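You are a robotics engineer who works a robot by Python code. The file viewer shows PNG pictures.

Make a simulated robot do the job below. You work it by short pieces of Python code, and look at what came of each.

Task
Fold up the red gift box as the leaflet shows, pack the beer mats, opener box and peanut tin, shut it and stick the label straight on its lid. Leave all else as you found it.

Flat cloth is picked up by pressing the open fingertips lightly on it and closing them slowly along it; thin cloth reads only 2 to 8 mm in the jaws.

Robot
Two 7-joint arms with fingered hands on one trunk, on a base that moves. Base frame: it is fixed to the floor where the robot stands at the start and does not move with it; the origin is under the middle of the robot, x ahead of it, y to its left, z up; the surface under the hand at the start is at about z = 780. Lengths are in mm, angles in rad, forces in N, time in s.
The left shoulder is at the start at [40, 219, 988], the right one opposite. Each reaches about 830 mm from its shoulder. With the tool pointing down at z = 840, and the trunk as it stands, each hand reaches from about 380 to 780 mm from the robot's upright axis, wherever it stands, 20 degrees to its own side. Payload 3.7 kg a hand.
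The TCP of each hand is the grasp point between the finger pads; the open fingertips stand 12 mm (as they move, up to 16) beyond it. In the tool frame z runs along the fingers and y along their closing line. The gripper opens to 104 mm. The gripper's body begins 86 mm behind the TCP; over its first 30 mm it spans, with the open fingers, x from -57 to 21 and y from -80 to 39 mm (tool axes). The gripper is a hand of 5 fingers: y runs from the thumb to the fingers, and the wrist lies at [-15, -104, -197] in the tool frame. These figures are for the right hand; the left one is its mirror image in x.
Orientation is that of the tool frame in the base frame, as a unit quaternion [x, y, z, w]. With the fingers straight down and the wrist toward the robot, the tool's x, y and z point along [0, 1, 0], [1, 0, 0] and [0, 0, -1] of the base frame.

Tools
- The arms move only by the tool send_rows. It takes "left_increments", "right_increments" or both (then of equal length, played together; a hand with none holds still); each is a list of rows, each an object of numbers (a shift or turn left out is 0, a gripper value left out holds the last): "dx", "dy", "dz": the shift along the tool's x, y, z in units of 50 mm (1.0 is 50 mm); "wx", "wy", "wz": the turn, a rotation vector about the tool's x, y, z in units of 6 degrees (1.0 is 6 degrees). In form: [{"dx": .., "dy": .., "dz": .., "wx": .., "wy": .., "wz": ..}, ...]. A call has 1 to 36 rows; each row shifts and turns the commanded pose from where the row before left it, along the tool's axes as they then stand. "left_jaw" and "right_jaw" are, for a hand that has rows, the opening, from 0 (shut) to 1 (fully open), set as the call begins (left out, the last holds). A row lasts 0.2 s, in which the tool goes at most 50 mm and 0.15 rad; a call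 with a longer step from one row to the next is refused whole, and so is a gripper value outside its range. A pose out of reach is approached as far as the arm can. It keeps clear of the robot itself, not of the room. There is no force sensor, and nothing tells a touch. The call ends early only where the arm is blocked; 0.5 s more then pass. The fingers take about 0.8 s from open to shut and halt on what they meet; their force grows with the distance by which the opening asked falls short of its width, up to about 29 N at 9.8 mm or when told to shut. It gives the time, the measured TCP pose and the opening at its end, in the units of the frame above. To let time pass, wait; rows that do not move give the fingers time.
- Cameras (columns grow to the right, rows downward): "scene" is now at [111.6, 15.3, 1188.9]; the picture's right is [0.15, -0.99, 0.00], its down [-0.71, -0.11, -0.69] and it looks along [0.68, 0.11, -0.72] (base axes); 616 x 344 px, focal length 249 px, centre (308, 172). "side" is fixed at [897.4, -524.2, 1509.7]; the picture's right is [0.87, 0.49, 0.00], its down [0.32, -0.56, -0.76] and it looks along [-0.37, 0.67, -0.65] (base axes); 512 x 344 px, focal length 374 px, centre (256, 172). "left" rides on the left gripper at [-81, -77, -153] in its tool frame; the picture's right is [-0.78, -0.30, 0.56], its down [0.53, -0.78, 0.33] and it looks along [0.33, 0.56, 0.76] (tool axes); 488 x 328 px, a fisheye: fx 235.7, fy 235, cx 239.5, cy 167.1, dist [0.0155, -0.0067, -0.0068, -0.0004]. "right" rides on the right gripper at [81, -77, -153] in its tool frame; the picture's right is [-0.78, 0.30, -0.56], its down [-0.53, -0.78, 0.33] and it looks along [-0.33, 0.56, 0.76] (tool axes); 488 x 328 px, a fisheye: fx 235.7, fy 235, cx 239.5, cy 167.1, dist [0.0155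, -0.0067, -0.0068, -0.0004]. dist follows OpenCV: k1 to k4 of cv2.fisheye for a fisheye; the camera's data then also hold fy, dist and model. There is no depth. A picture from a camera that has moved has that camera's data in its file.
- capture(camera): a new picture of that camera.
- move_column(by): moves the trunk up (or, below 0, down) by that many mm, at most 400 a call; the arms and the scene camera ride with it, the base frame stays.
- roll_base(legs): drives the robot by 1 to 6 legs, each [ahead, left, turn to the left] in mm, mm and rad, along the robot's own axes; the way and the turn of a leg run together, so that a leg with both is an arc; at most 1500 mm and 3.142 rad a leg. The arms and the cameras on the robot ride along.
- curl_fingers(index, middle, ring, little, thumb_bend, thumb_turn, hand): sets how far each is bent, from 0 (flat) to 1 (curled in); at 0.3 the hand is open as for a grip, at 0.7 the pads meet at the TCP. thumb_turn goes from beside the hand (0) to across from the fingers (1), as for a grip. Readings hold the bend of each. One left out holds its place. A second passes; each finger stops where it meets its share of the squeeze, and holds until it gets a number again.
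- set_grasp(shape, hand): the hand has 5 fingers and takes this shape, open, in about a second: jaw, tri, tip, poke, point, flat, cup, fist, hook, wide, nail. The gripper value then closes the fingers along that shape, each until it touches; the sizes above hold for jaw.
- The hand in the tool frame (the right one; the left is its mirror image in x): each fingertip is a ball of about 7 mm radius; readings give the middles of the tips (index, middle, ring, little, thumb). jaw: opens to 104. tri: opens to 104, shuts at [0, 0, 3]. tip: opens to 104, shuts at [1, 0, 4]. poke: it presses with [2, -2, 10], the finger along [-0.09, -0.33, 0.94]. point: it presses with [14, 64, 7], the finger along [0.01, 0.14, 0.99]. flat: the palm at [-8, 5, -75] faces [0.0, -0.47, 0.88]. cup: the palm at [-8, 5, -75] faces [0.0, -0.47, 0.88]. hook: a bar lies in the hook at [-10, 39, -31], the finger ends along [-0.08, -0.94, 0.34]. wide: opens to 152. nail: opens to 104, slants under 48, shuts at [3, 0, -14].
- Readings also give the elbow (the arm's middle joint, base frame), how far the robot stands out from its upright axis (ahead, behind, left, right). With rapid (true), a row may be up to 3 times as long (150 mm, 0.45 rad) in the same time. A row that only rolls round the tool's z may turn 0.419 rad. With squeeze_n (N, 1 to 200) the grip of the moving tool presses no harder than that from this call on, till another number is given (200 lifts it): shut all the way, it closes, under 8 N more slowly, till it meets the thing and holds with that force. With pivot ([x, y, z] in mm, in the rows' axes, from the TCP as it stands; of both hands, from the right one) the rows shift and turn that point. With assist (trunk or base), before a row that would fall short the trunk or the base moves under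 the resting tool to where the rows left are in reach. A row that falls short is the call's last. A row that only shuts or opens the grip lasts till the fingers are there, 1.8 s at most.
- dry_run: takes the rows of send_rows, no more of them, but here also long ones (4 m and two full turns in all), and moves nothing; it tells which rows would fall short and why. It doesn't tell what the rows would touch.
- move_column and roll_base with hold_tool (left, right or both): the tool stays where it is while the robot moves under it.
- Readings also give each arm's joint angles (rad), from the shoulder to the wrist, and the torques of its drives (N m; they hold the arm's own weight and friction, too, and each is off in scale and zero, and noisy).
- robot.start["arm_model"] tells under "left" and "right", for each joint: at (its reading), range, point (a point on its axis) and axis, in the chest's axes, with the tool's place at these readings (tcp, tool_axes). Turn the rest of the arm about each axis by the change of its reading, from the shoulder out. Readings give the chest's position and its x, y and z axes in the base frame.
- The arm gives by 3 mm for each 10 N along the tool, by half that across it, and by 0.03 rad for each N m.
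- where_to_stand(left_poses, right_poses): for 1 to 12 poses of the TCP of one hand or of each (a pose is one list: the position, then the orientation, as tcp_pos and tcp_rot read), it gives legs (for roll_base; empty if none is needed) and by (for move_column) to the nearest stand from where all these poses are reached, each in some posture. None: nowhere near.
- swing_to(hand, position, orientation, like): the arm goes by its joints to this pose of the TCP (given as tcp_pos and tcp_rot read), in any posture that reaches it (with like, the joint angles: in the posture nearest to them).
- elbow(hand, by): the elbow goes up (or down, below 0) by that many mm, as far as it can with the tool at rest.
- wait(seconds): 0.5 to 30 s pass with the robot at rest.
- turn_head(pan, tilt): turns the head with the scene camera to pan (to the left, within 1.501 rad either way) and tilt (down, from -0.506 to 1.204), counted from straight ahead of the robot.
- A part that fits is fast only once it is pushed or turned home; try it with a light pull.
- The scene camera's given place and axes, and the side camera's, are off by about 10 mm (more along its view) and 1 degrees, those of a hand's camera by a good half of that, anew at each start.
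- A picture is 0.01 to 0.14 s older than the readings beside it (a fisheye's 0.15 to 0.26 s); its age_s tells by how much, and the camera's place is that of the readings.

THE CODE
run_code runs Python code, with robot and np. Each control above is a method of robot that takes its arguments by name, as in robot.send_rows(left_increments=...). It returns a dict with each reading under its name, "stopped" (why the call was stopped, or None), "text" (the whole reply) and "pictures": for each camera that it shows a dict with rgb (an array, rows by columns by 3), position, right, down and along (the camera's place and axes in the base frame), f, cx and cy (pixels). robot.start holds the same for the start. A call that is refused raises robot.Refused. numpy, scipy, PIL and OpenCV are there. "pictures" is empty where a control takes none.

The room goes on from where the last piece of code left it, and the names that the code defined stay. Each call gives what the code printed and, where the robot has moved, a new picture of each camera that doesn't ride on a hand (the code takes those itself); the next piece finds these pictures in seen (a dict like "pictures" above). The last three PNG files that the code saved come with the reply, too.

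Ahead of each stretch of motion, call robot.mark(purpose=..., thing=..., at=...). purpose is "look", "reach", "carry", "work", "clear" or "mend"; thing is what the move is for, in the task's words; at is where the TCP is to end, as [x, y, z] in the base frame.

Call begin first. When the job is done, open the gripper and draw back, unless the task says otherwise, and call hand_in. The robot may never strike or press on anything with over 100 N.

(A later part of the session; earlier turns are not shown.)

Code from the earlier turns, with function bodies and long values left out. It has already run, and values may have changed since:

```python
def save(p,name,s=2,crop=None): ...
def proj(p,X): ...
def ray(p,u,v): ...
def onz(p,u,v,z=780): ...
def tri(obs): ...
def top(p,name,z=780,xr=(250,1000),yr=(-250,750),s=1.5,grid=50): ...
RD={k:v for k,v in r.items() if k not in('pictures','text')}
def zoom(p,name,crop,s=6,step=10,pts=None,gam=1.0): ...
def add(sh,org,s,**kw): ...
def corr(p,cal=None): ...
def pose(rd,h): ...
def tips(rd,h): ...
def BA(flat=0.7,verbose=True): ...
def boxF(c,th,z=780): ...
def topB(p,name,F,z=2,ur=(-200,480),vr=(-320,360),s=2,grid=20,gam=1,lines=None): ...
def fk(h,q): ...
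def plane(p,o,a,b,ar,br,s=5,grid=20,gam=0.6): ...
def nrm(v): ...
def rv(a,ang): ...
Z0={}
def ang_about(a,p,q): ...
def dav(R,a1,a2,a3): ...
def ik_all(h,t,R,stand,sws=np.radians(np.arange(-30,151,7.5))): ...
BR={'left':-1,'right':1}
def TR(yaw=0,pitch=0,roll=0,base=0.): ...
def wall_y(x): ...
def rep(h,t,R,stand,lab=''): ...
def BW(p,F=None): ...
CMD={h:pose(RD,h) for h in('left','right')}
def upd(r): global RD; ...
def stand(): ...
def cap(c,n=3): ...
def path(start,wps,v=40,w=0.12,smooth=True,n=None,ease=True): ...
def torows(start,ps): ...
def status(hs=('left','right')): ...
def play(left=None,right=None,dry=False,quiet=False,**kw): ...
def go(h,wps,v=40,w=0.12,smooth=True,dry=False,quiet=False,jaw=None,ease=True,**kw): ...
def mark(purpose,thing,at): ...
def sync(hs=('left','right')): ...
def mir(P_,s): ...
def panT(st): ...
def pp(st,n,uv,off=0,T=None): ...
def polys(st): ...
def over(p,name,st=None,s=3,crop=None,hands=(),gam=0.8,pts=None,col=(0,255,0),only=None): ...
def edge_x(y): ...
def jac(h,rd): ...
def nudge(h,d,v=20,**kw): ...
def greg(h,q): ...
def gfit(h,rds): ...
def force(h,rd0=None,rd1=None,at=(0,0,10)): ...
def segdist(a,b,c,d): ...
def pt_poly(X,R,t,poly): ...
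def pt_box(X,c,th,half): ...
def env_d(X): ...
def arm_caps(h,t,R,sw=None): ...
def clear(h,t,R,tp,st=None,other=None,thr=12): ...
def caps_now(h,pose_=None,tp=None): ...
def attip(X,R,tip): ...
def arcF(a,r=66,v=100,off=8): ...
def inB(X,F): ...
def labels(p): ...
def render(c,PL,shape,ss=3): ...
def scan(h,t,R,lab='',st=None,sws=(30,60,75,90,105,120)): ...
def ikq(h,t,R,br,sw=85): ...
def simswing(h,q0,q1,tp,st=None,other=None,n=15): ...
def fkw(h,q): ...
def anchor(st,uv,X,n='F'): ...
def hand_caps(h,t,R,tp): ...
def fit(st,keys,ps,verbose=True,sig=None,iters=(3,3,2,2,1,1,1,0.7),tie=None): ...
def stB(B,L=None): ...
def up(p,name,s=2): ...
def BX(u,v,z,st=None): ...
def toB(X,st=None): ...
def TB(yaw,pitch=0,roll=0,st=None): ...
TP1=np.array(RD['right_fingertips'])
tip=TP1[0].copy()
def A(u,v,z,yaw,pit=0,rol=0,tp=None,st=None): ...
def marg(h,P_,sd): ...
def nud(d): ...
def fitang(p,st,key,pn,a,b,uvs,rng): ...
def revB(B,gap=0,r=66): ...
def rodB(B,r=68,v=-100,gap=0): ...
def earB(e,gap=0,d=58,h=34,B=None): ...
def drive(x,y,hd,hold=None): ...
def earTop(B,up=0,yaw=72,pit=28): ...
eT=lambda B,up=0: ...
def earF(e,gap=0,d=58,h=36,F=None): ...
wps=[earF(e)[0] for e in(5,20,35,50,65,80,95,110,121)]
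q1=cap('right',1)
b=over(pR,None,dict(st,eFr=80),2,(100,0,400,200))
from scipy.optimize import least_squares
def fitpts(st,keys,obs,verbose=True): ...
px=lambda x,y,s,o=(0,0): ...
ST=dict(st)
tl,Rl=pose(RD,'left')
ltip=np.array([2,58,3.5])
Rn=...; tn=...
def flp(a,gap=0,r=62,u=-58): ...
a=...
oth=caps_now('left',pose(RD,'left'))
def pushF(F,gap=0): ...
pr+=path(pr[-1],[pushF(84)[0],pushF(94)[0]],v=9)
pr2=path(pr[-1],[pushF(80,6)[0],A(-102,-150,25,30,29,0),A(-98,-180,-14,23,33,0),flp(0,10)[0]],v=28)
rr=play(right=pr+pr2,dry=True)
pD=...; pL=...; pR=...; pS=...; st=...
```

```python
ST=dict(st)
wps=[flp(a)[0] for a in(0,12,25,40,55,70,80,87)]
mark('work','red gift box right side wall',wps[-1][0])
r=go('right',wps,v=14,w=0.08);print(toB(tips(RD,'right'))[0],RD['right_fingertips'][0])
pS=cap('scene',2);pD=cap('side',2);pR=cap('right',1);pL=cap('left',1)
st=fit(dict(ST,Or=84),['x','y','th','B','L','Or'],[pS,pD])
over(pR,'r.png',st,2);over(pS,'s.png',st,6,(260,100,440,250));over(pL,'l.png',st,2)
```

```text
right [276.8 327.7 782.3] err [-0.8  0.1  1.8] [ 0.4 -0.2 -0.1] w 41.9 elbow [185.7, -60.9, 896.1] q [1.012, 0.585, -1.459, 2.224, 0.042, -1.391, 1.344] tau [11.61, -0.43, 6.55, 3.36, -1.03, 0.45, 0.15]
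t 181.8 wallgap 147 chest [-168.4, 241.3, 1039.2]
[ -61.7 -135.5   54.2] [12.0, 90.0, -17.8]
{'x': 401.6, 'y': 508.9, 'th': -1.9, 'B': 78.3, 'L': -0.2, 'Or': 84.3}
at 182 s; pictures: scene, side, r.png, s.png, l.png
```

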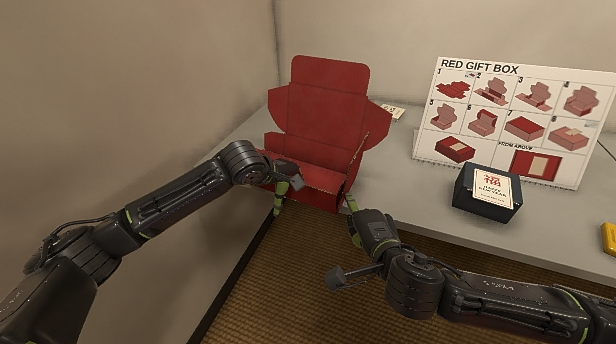

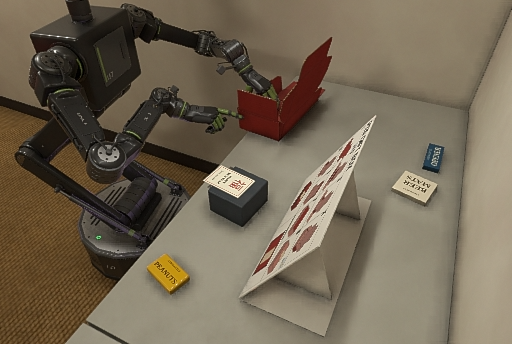

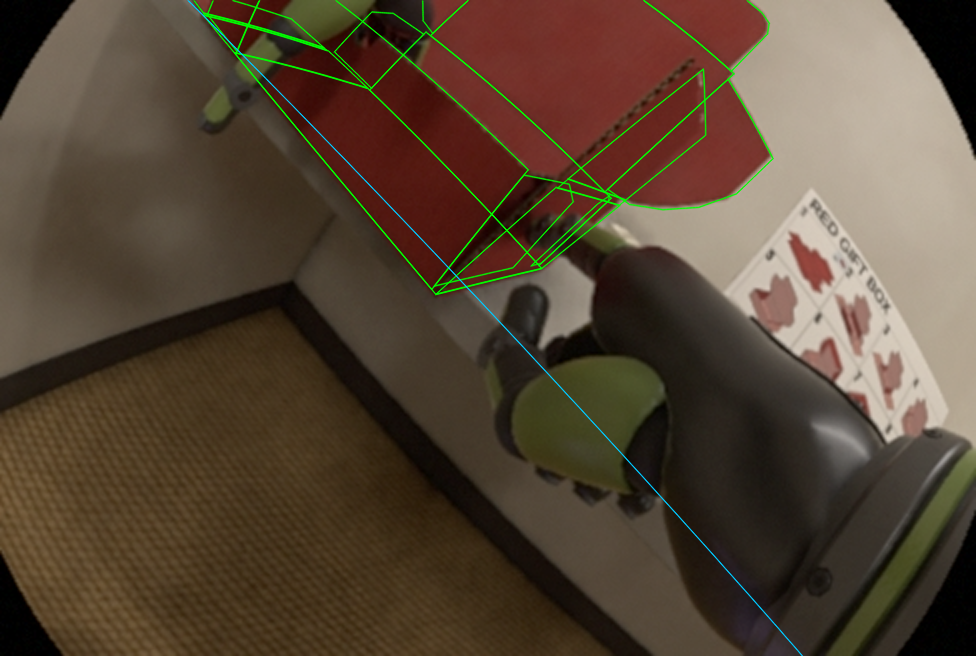

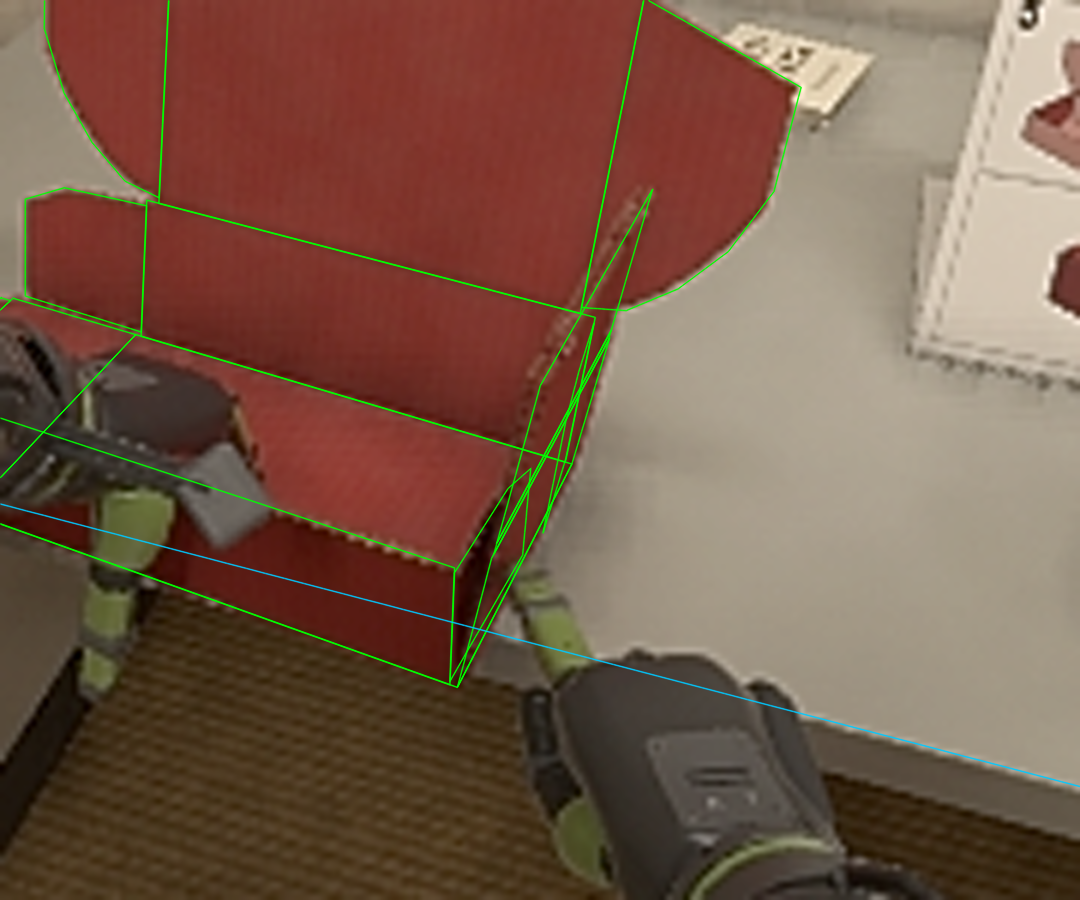

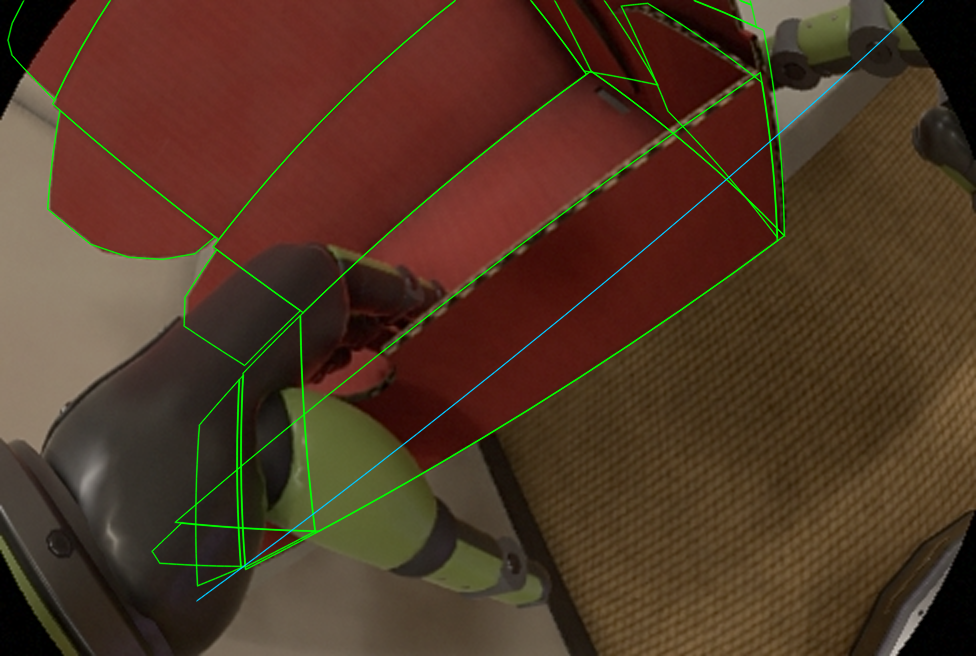

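```python
ST=dict(st,Or=87,eBr=88,eFr=88,L=1)
oth=caps_now('left',pose(RD,'left'))
Wr=(BX(-22,-298,78),TB(86,36,0))
pr=path(CMD['right'],[A(-62,-175,58,45,25,0),A(-62,-235,90,66,29,0),Wr],v=32,w=0.13)
for t,R in pr: print(toB(t+R@tip),clear('right',t,R,TP1,dict(ST,Or=55),oth,thr=25))
rr=play(right=pr,dry=True)
if 'every row' in rr['text']:
    mark('reach','red gift box right inner wall',pr[-1][0]);r=play(right=pr)
    pS=cap('scene',2);pD=cap('side',2);pR=cap('right',1);pL=cap('left',1)
    st=fit(dict(ST,Or=60),['x','y','th','B','L','Or'],[pS,pD])
    over(pR,'r.png',st,2);over(pS,'s.png',st,6,(260,100,440,250));over(pL,'l.png',st,2)
```

```text
[ -59.3 -144.9   59.2] f0/Or:1 f0/Sr:2 f0/Ir:3 p0/Ir:7 p0/Sr:8 p0/Or:9 f0/eFr:19
[ -61.4 -167.5   57.8] f0/Or:-3 f0/Sr:-2 f0/Ir:0 p0/Ir:12 p0/Sr:19 p0/Or:23
[ -63.  -190.4   60.9] f0/Ir:14 f0/Sr:15 f0/Or:17
[ -63.6 -215.6   70.6] 
[ -62.8 -233.3   84.1] 
[ -59.3 -235.2   99.7] 
[ -50.1 -235.6  120.3] f0/Ir:18
[ -36.9 -234.6  143.7] f0/Ir:19
[ -29.8 -233.4  155.2] 
every row is in reach
right fingertips at the last pose, as now bent (base frame): [[369.0, 276.0, 930.0], [377.0, 177.0, 882.0], [390.0, 171.0, 884.0], [406.0, 166.0, 889.0], [357.0, 223.0, 907.0]]
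right [371.2 213.8 858.9] err [ 1.2  2.  -0.6] [ 0. -0. -0.] w 46.2 elbow [169.2, -150.0, 1100.3] q [1.955, 0.915, -2.417, 1.616, 0.442, 0.67, 1.082] tau [13.38, -4.13, 7.47, -1.35, 0.83, 0.41, 0.12]
t 185.0 wallgap 147 chest [-169.8, 240.3, 1038.7]
{'x': 401.4, 'y': 509.7, 'th': -2.0, 'B': 77.1, 'L': 1.4, 'Or': 51.6}
at 185 s; pictures: scene, side, r.png, s.png, l.png
```

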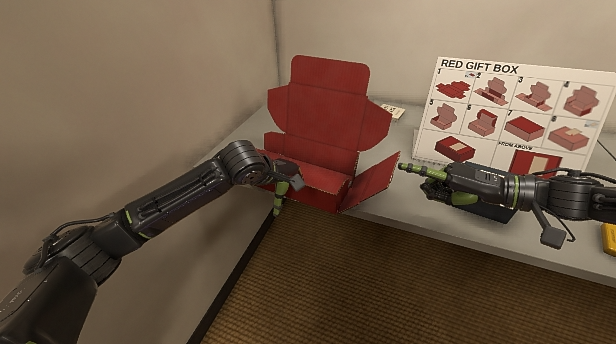

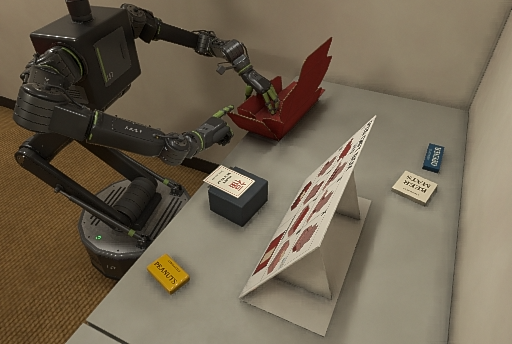

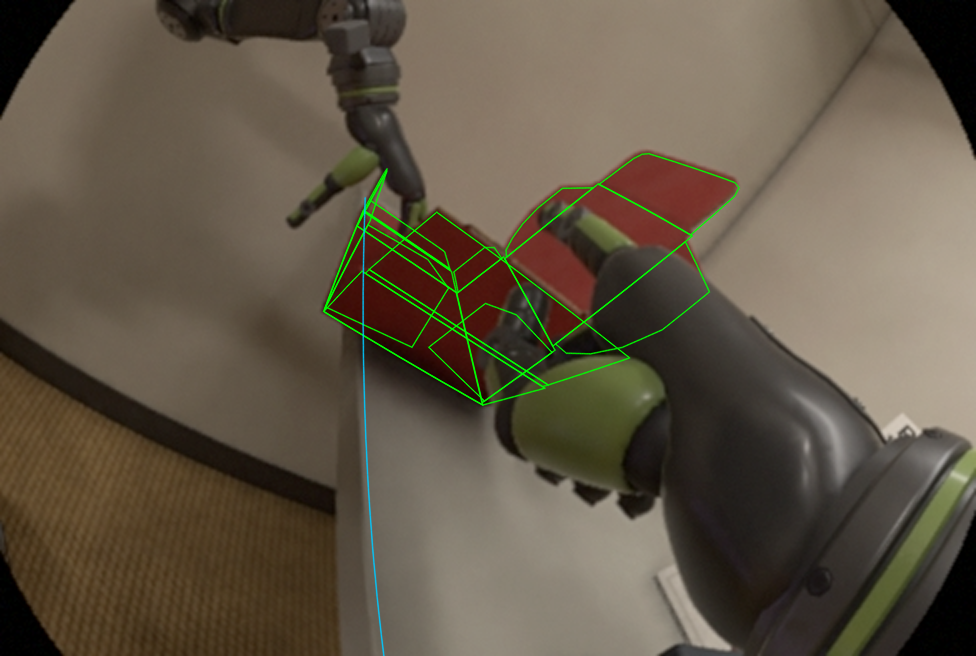

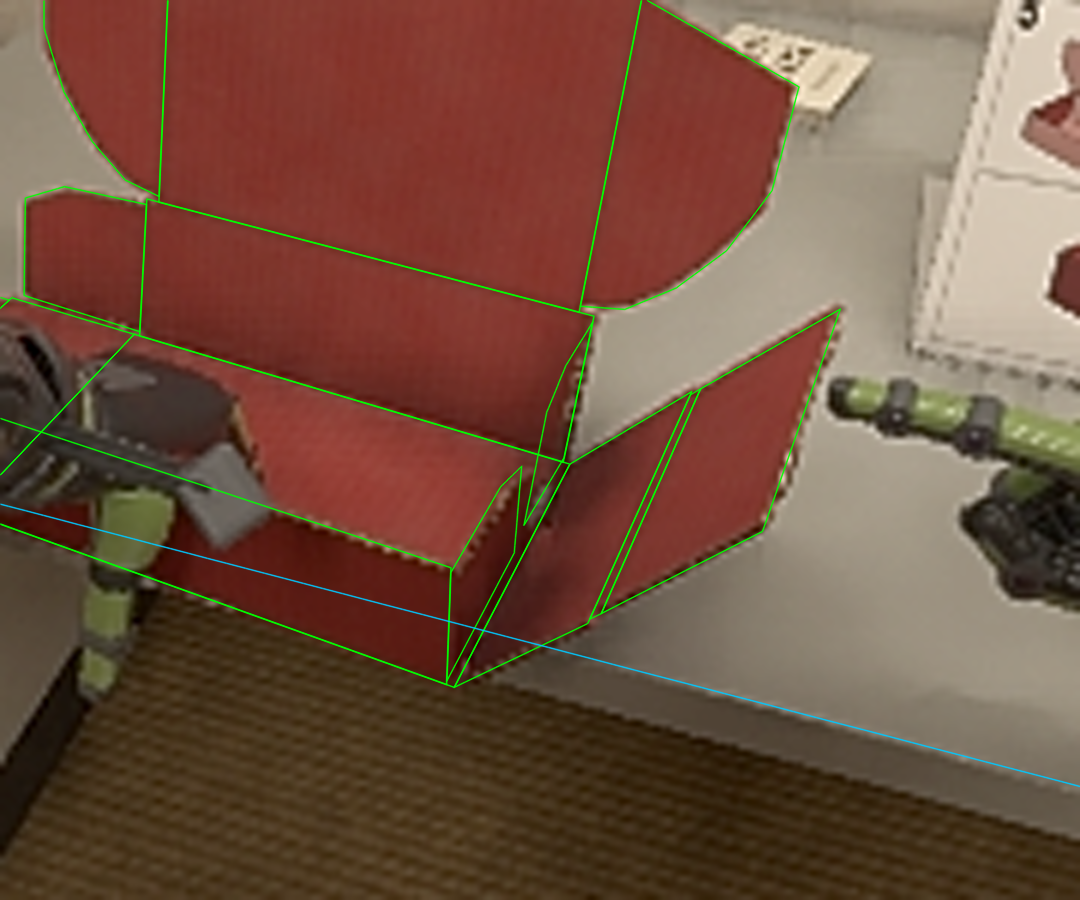

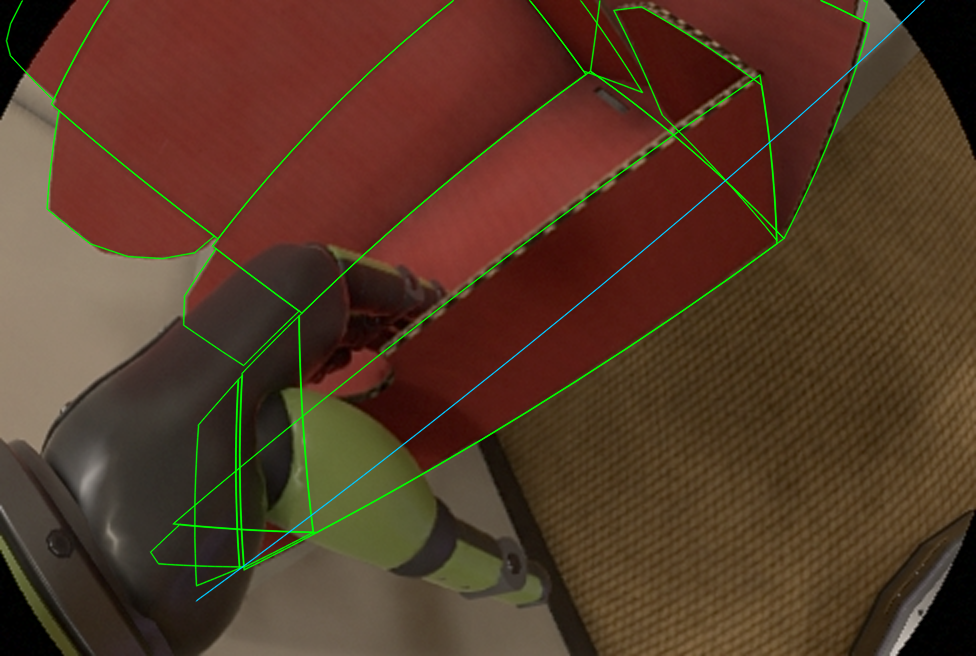

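```python
ST=dict(st,eBr=84,eFr=84)
def jtips(op):
    a=(104-op)/104;return np.array([[6,59,3],[-11,59,4],[-28,60,0],[-43,57,-19],[0,-60,2]])*(1-a)+np.array([[6,7,4],[-11,7,4],[-27,8,0],[-42,10,-12],[0,-8,3]])*a
def rollgeo(Or,phi,rc=46):
    """fingertip centre in (outward w, z) of the side wall"""
    o=np.radians(Or);H1=np.array([120.3+77.7*np.cos(o),77.7*np.sin(o)]);a=o+np.radians(phi)/2;H2=H1+6*np.array([np.cos(a),np.sin(a)]);b=o+np.radians(phi)
    return H2+rc*np.array([np.cos(b),np.sin(b)])+8.3*np.array([np.sin(b),-np.cos(b)])
def rollpose(Or,phi,op=None,pit=None,side=-1,u=-12,tz=36,tgap=0,st=None,rc=46):
    f=rollgeo(Or,phi,rc);th_=np.array([128.8+tgap,tz])
    if op is None:
        d=f-th_;op=np.hypot(*d)-15;pit=np.degrees(np.arctan2(d[1],-d[0]))
    R=TB(-90*side,pit,0,st);jt=jtips(op)[1]*[0,1,1]
    return attip(BX(u,side*f[0],f[1],st),R,jt),op,pit
for ph in(90,100,112,125,135,146,157,168,180): print(ph,np.round(rollgeo(90,ph),1),np.round(rollpose(90,ph)[1:],1))
OP0=66
oth=caps_now('left',pose(RD,'left'))
keys=[(44,0),(52,0),(65,0),(78,0),(90,0),(90,20),(90,40),(90,60),(90,75),(90,90)]
ps1=[rollpose(o,p,OP0,40)[0] for o,p in keys]
for (o,p),P_ in zip(keys,ps1): print(o,p,toB(P_[0]),clear('right',*P_,jtips(OP0),dict(ST,Or=max(o,51.6),Sr=p/2,Ir=p/2),oth,thr=14))
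ps2=[]
for ph in(105,120,135,150,165,180):
    P_,op,pit=rollpose(90,ph);ps2.append(P_);print(ph,toB(P_[0]),clear('right',*P_,jtips(op),dict(ST,Or=90,Sr=ph/2,Ir=ph/2),oth,thr=12))
pr=path(CMD['right'],ps1+ps2,v=20,w=0.1);print(len(pr));play(right=pr,dry=True)
print(Z0['right']['rng'])
for P_ in(CMD['right'],ps1[0],ps1[-1],ps2[-1]):
    for b in(1,-1):
        BR['right']=b;rep('right',*P_,stand(),str(b))
BR['right']=-1
```

```text
90 [70.1 90.2] [65.  42.7]
100 [69.  81.7] [60.3 37.4]
112 [69.6 71.5] [54.1 30.9]
125 [72.5 60.9] [46.5 23.9]
135 [76.4 53.3] [40.2 18.3]
146 [82. 46.] [32.9 12. ]
157 [88.8 39.8] [25.2  5.4]
168 [96.7 35.1] [17.2 -1.7]
180 [106.   31.7] [  8.2 -10.7]
44 0 [ -12.  -252.6   61.5] p1/Ir:7 f1/Ir:8 p0/Ir:9 f0/Ir:10 p2/Ir:10 f2/Ir:10
52 0 [ -12.  -239.9   74.4] f1/Ir:-6 f2/Ir:-6 f0/Ir:-5 f3/Ir:1 p0/Ir:1 p1/Ir:1 p2/Ir:5
65 0 [ -12.  -215.8   91.4] f1/Ir:-1 f2/Ir:0 f0/Ir:0 p1/Ir:4 p0/Ir:5 f3/Ir:5 p2/Ir:8
78 0 [ -12.  -188.6  102.5] f1/Ir:-0 f0/Ir:0 f2/Ir:1 f3/Ir:10 p1/Ir:10 p0/Ir:11
90 0 [ -12.  -161.8  107.1] f1/Ir:-0 f0/Ir:0 f2/Ir:2 f3/Ir:13
90 20 [ -12.  -144.5  107. ] f1/Ir:-0 f0/Ir:1 f2/Ir:3
90 40 [ -12.  -128.3  101.3] f1/Ir:-0 f0/Ir:1 f2/Ir:4
90 60 [ -12.  -114.8   90.4] f1/Ir:-0 f0/Ir:1 f2/Ir:4 ft/eFr:11
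90 75 [ -12.  -107.6   79.7] f1/Ir:0 f0/Ir:1 ft/eFr:4 f2/Ir:4 ft/Or:8
90 90 [ -12.  -103.3   67.6] ft/eFr:-0 f1/Ir:-0 f0/Ir:0 ft/Or:4 f2/Ir:4
105 [ -12.  -100.7   60.3] ft/eFr:-4 f1/Ir:-0 ft/Or:0 f0/Ir:0 f2/Ir:3
120 [ -12.  -101.3   54.2] ft/eFr:-4 ft/Or:-0 f1/Ir:0 f0/Ir:0 f2/Ir:3 f3/Ir:11
135 [ -12.  -103.4   48.6] ft/eFr:-4 ft/Or:-0 f1/Ir:-0 f0/Ir:0 f2/Ir:3 f3/Ir:9
150 [ -12.  -106.7   43.8] ft/eFr:-5 ft/Or:-1 f1/Ir:0 f0/Ir:0 f2/Ir:2 f3/Ir:8
165 [ -12.  -111.1   40.1] ft/eFr:-5 ft/Or:-1 f1/Ir:0 f0/Ir:0 f2/Ir:2 f3/Ir:6 pt/eFr:10
180 [ -12.  -116.2   37.7] ft/eFr:-5 ft/Or:-1 f1/Ir:0 f0/Ir:0 f2/Ir:2 pt/Or:5 pt/Sr:5
22
every row is in reach
right fingertips at the last pose, as now bent (base frame): [[377.0, 494.0, 824.0], [396.0, 388.0, 859.0], [410.0, 385.0, 865.0], [426.0, 386.0, 871.0], [372.0, 437.0, 845.0]]
[[-1.15192  2.96706]
 [-0.40143  2.56563]
 [-2.56563  2.56563]
 [ 0.03491  2.51327]
 [-2.86234  2.86234]
 [-2.00713  2.00713]
 [-3.00197  3.00197]]
1          r wristloc [ 464. -351.  -81.] d=452  sw -22..150 best 68 m=0.90 q=[ 0.9  0.9 -0.8  1.6 -0.9  0.9  2.1] 
-1         r wristloc [ 464. -351.  -81.] d=452  sw -22..150 best 53 m=0.90 q=[ 0.7  0.8 -0.5  1.6  2.  -1.  -1. ] 
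1          r wristloc [ 497. -318. -112.] d=482  sw -30..128 best 68 m=1.05 q=[ 0.9  0.8 -0.9  1.5 -0.8  0.9  1.9] 
-1         r wristloc [ 497. -318. -112.] d=482  sw -30..128 best 45 m=0.92 q=[ 0.7  0.6 -0.5  1.5  1.9 -1.1 -1.1] 
1          r wristloc [ 537. -174. -106.] d=512  sw -30..142 best 90 m=0.93 q=[ 1.4  0.5 -1.6  1.3 -0.3  0.5  1.6] 
-1         r wristloc [ 537. -174. -106.] d=512  sw -30..142 best 53 m=0.80 q=[ 1.   0.4 -0.9  1.3  1.9 -0.8 -1. ] 
1          r wristloc [572. -51.  -6.] d=560  sw 0..150 best 120 m=0.50 q=[ 1.8  0.1 -2.1  1.  -0.8  0.9  2.5] 
-1         r wristloc [572. -51.  -6.] d=560  sw -15..142 best 90 m=0.55 q=[ 1.6  0.2 -1.6  1.   1.8 -1.2 -0.5]
at 185 s; pictures: scene, side
```

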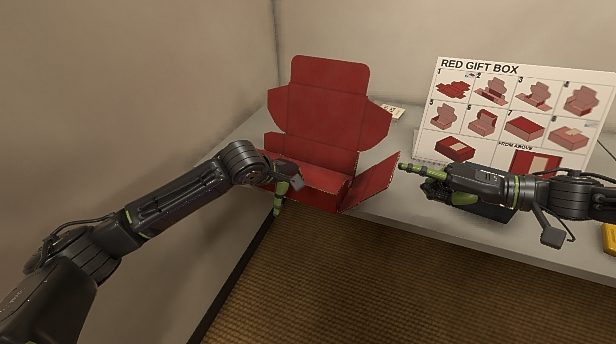

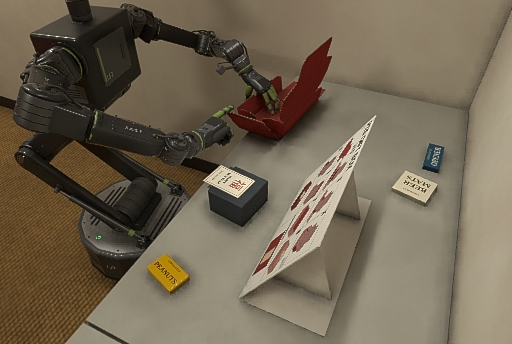

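```python
mark('reach','red gift box right inner wall',ps1[0][0])
r=upd(robot.set_grasp(shape='jaw',hand='right'));print(RD['right_fingertips'],RD['time'])
r=go('right',[ps1[0]],v=14,w=0.05,jaw=OP0/104,squeeze_n=200);print(RD['right_fingertips'])
print(toB(tips(RD,'right')))
pR=cap('right',1);over(pR,'r.png',ST,2)
```

```text
[[6.1, 59.6, 2.1], [-10.5, 51.6, 4.5], [-27.8, 48.4, 2.9], [-41.7, 45.7, -14.7], [1.1, -56.0, 3.3]] 185.9
right [381.4 258.6 841. ] err [ 0.7  0.9 -2. ] [0.4 0.  0.2] w 66.7 elbow [192.6, -125.5, 1060.3] q [1.717, 0.822, -2.185, 1.464, 0.396, 0.73, 1.079] tau [15.45, -1.06, 7.62, -0.51, 0.9, 0.42, 0.12]
t 187.5 wallgap 149 chest [-169.2, 239.7, 1037.5]
[[5.9, 40.1, 4.3], [-10.7, 39.6, 4.0], [-26.2, 41.0, -0.7], [-41.4, 42.7, -12.1], [-0.7, -39.6, 2.6]]
[[ -17.3 -218.3   82.2]
 [  -0.7 -218.9   82.1]
 [  14.8 -220.8   86.6]
 [  30.  -226.9   96.3]
 [ -10.6 -280.1   31.9]]
at 187 s; pictures: scene, side, r.png
```

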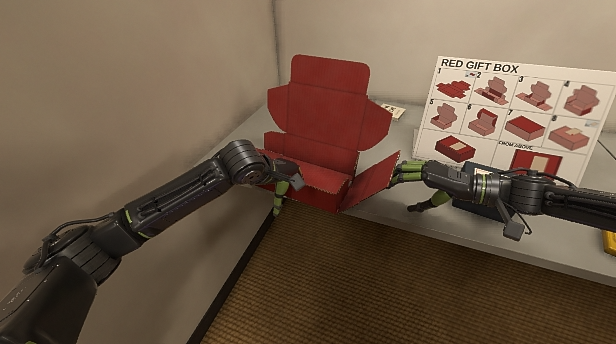

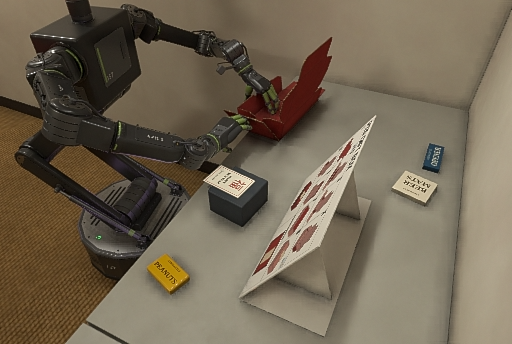

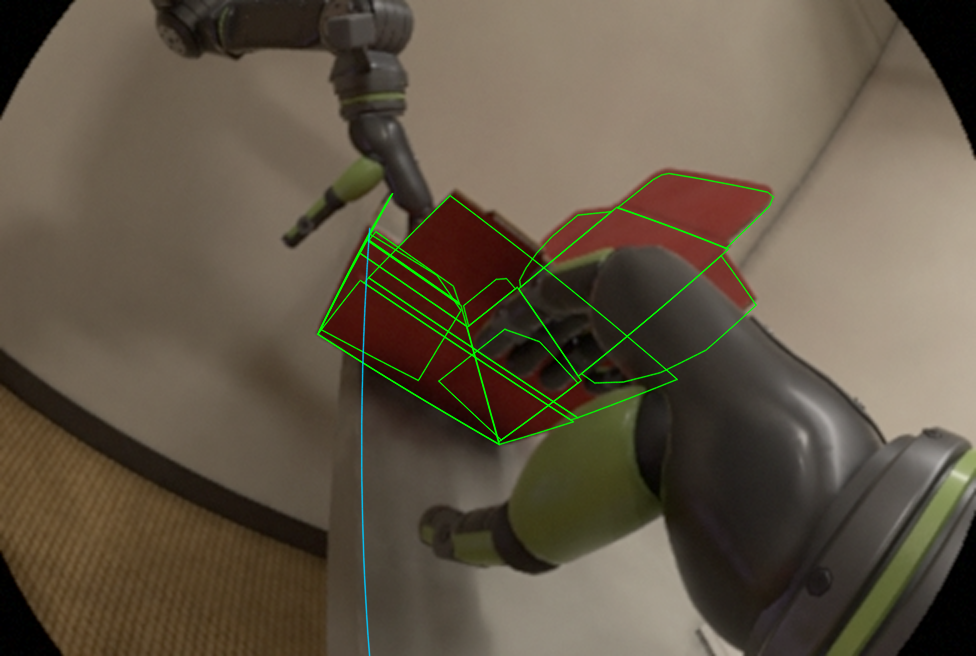

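```python
mark('work','red gift box right inner wall',ps1[7][0])
r=go('right',ps1[1:8],v=15,w=0.08);print(toB(tips(RD,'right')))
pS=cap('scene',2);pD=cap('side',2);pR=cap('right',1);pL=cap('left',1)
st=fit(dict(ST,Or=90,Sr=30,Ir=30,eBr=90,eFr=90),['x','y','th','B','L'],[pS,pD])
over(pR,'r.png',st,2);over(pS,'s.png',st,6,(260,100,440,250));over(pL,'l.png',st,2)
```

```text
right [386.1 396.  872.4] err [0.6 0.6 0.5] [ 0.5 -0.   0. ] w 66.9 elbow [230.1, -32.3, 1065.0] q [1.693, 0.515, -2.061, 1.349, 0.452, 0.532, 1.168] tau [16.05, -2.22, 7.58, -1.14, 0.55, 0.31, 0.09]
t 190.3 wallgap 149 chest [-169.3, 240.0, 1037.5]
[[ -17.3  -80.9  113.7]
 [  -0.5  -81.9  114.8]
 [  14.8  -83.4  118.1]
 [  30.   -89.5  127.8]
 [ -10.7 -142.6   63.2]]
{'x': 402.2, 'y': 508.7, 'th': -1.8, 'B': 77.7, 'L': 0.2}
at 190 s; pictures: scene, side, r.png, s.png, l.png
```

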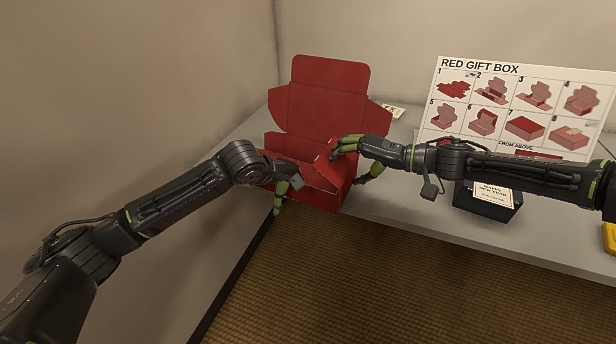

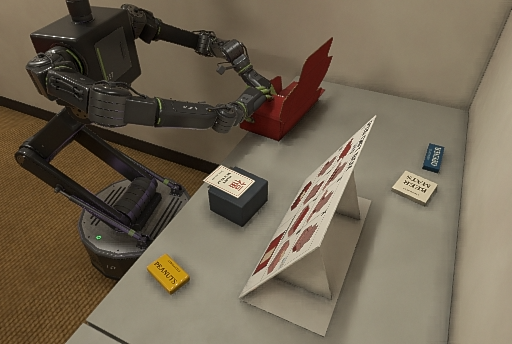

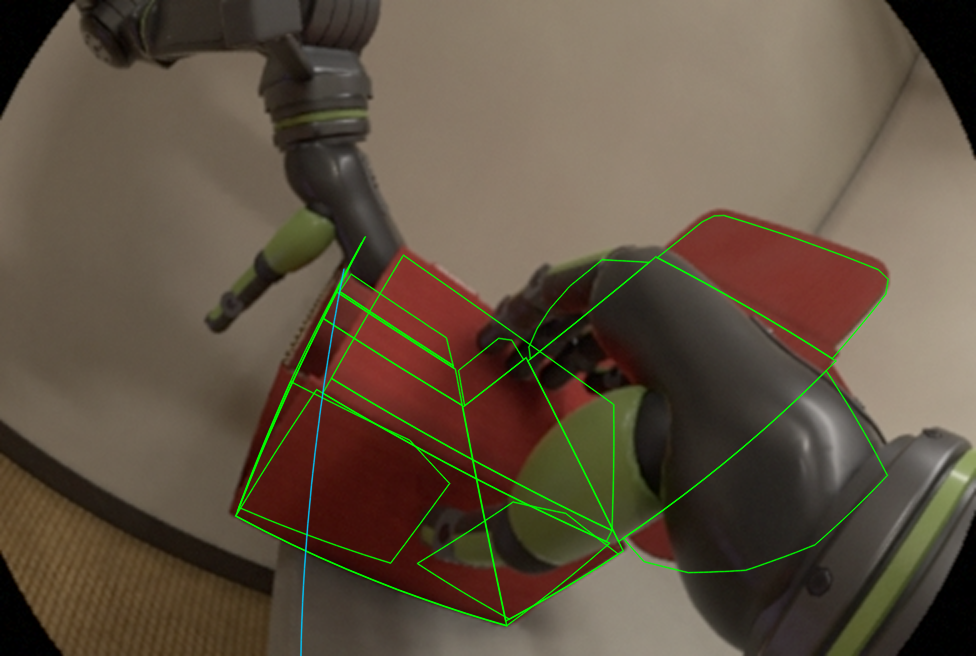

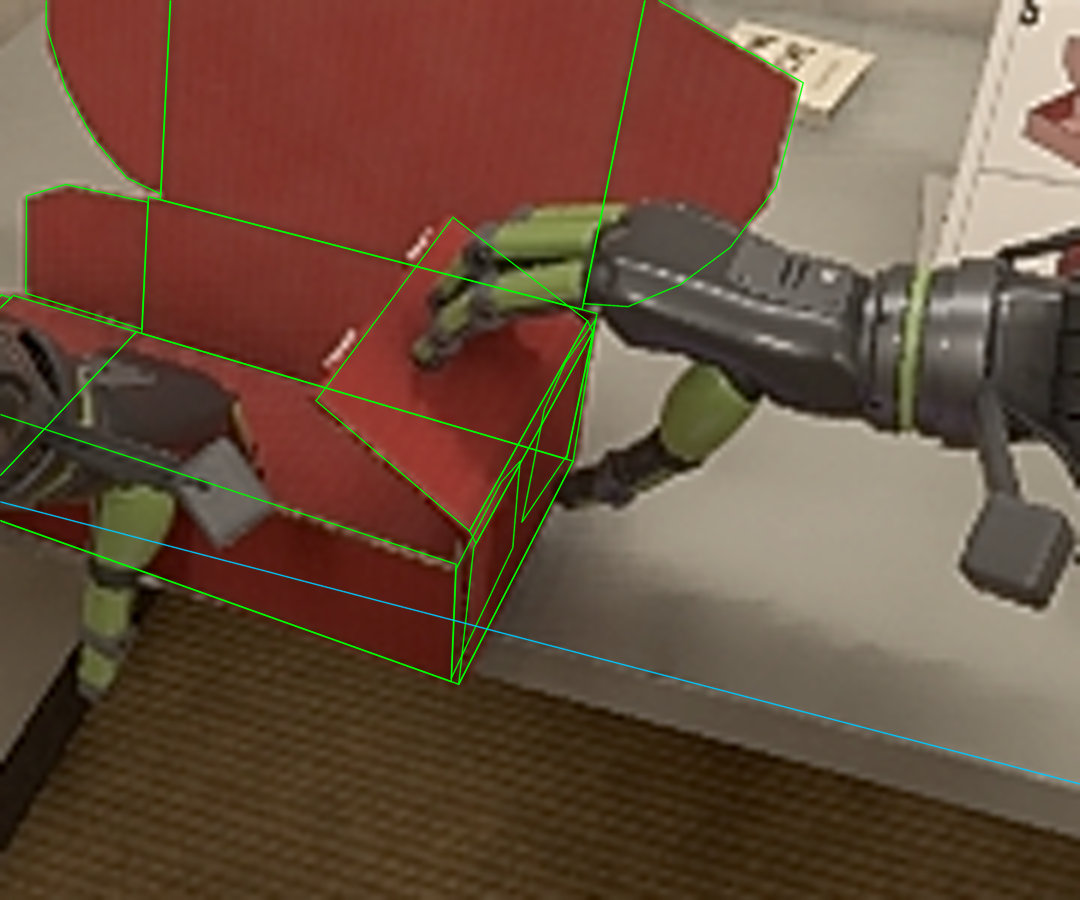

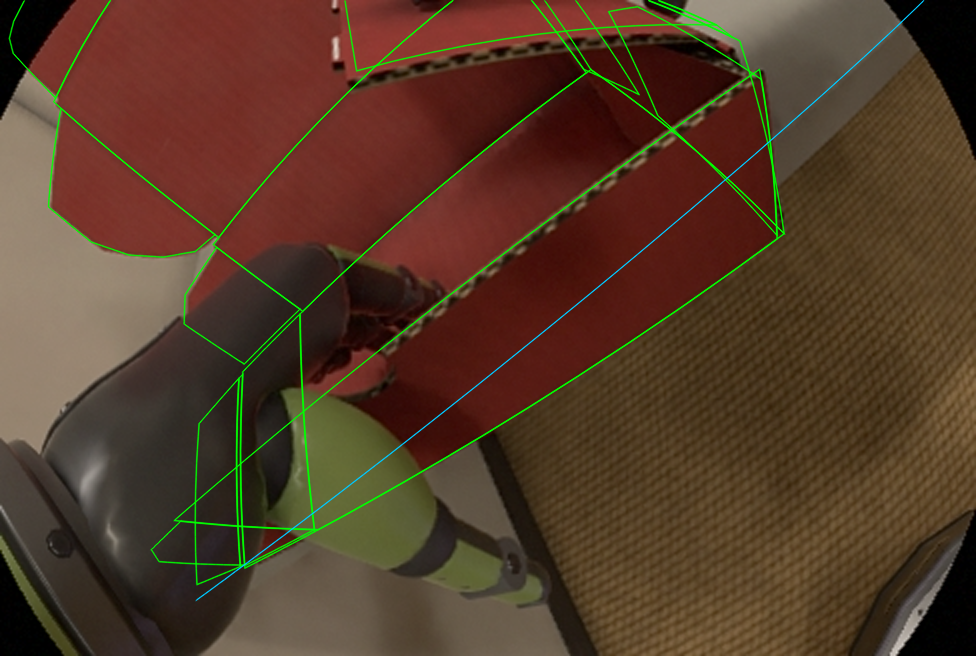

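```python
ST=dict(st)
mark('work','red gift box right inner wall',rollpose(90,135)[0][0])
r=go('right',ps1[8:10],v=14,w=0.08,quiet=True)
for ph in(105,120,135):
    P_,op,pit=rollpose(90,ph);r=play(right=path(CMD['right'],[P_],n=2,ease=False),right_jaw=op/104,quiet=True);print(ph,round(op,1),RD['right_width'],toB(tips(RD,'right'))[[1,4]].tolist())
status()
pS=cap('scene',2);pD=cap('side',2);pR=cap('right',1);pL=cap('left',1)
st=fit(dict(ST,Or=90,Sr=67,Ir=67),['x','y','th','B','L'],[pS,pD])
over(pR,'r.png',st,2);over(pS,'s.png',st,6,(260,100,440,250));save(pL,'l.png',4,(220,0,460,170))
```

```text
105 57.8 58.8 [[-2.4, -67.4, 82.4], [-13.0, -128.5, 39.2]]
120 49.5 54.8 [[-0.2, -66.1, 67.7], [-11.3, -130.1, 36.9]]
135 40.2 50.4 [[0.8, -67.2, 62.5], [-10.0, -130.1, 41.5]]
left [324.6 520.9 788.4] err [2.8 0.3 9.4] [ 0.  -2.  -0.2] w 103.9 elbow [-28.8, 702.9, 898.7] q [0.927, 0.712, -0.909, 1.843, 0.738, -1.262, 0.607] tau [5.69, 3.82, 0.35, 0.29, 0.6, -1.29, -0.02]
right [388.6 408.3 835.4] err [1.7 2.5 5.3] [ 0.8 -0.1  0.1] w 50.4 elbow [228.7, 45.8, 1122.7] q [1.888, 0.253, -2.374, 1.23, 0.3, 0.525, 1.545] tau [13.82, -1.59, 3.41, -2.19, -0.26, -0.41, 0.08]
t 194.0 wallgap 146 chest [-170.6, 240.7, 1036.7]
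{'x': 401.6, 'y': 508.4, 'th': -1.8, 'B': 78.2, 'L': 0.1}
at 194 s; pictures: scene, side, r.png, s.png, l.png
```

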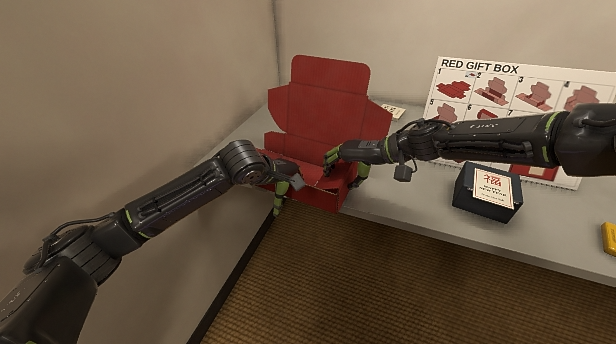

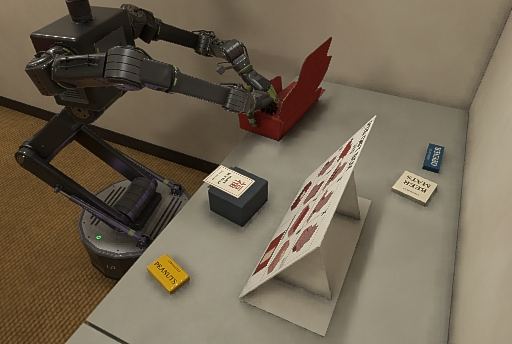

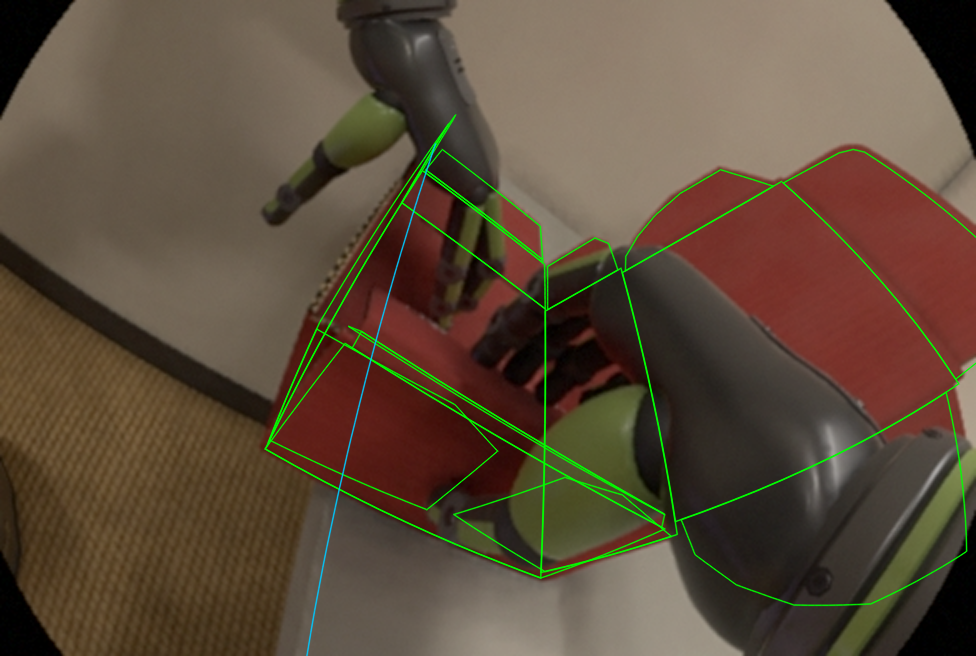

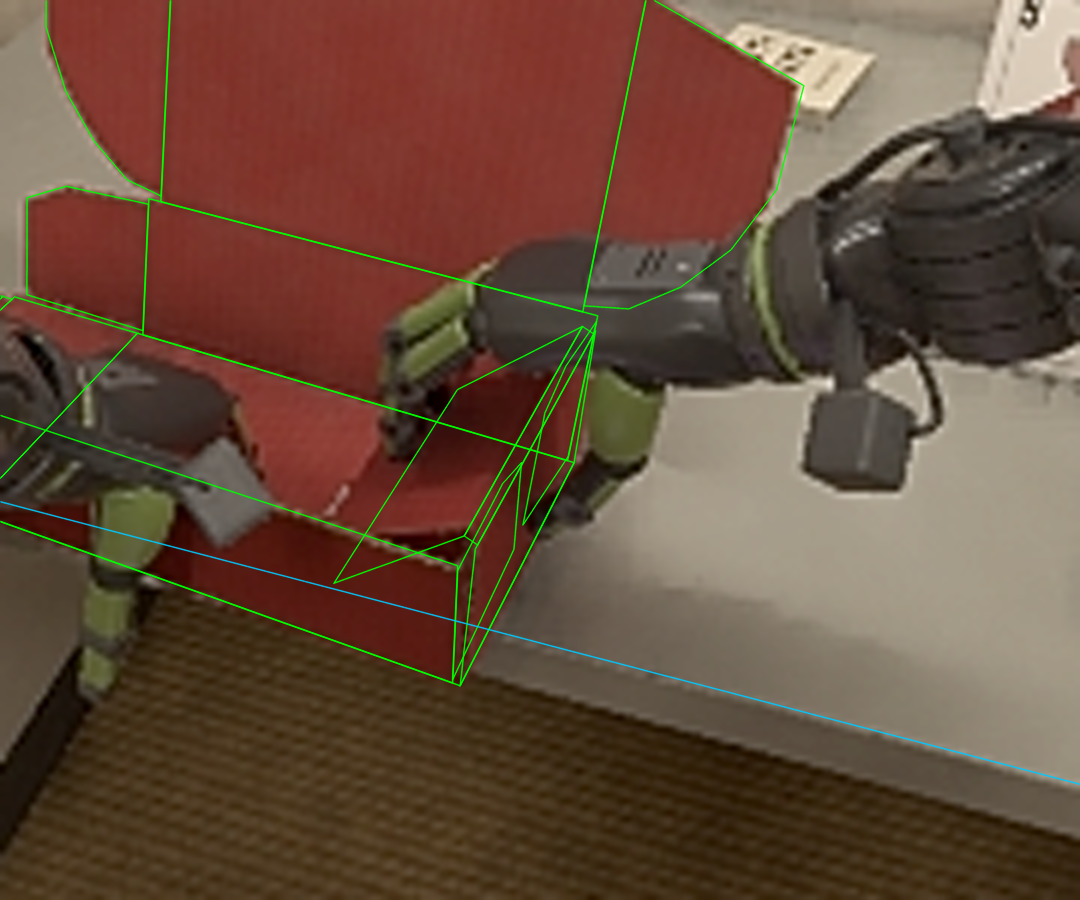

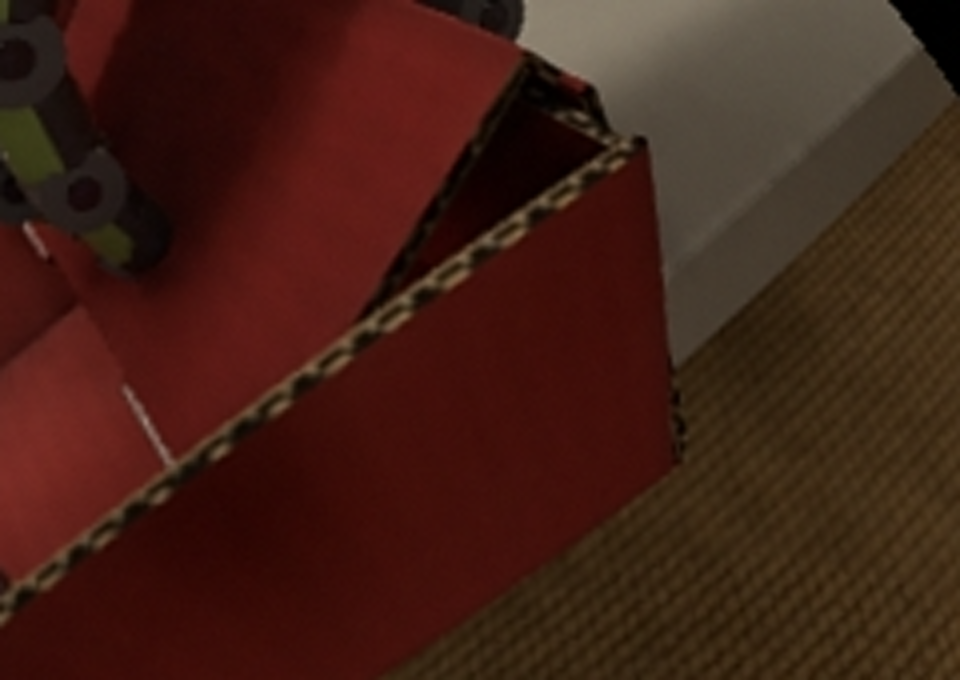

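```python
pS=cap('scene',4);pD=cap('side',4);pR=cap('right',4);pL=cap('left',4)
zoom(pL,'l.png',(240,0,410,130),7,10,gam=0.6);zoom(pR,'r.png',(120,120,300,300),6,10,gam=0.6);zoom(pS,'s.png',(300,140,380,220),12,10,gam=0.65)
print(RD['right_fingertips'],force('right',None))
```

```text
[[5.6, 32.7, 4.0], [-11.2, 34.5, 2.9], [-27.9, 33.2, -0.6], [-42.6, 31.3, -13.3], [-0.3, -31.7, 2.1]] [-1.2 -3.   9.8]
at 194 s; pictures: l.png, r.png, s.png
```

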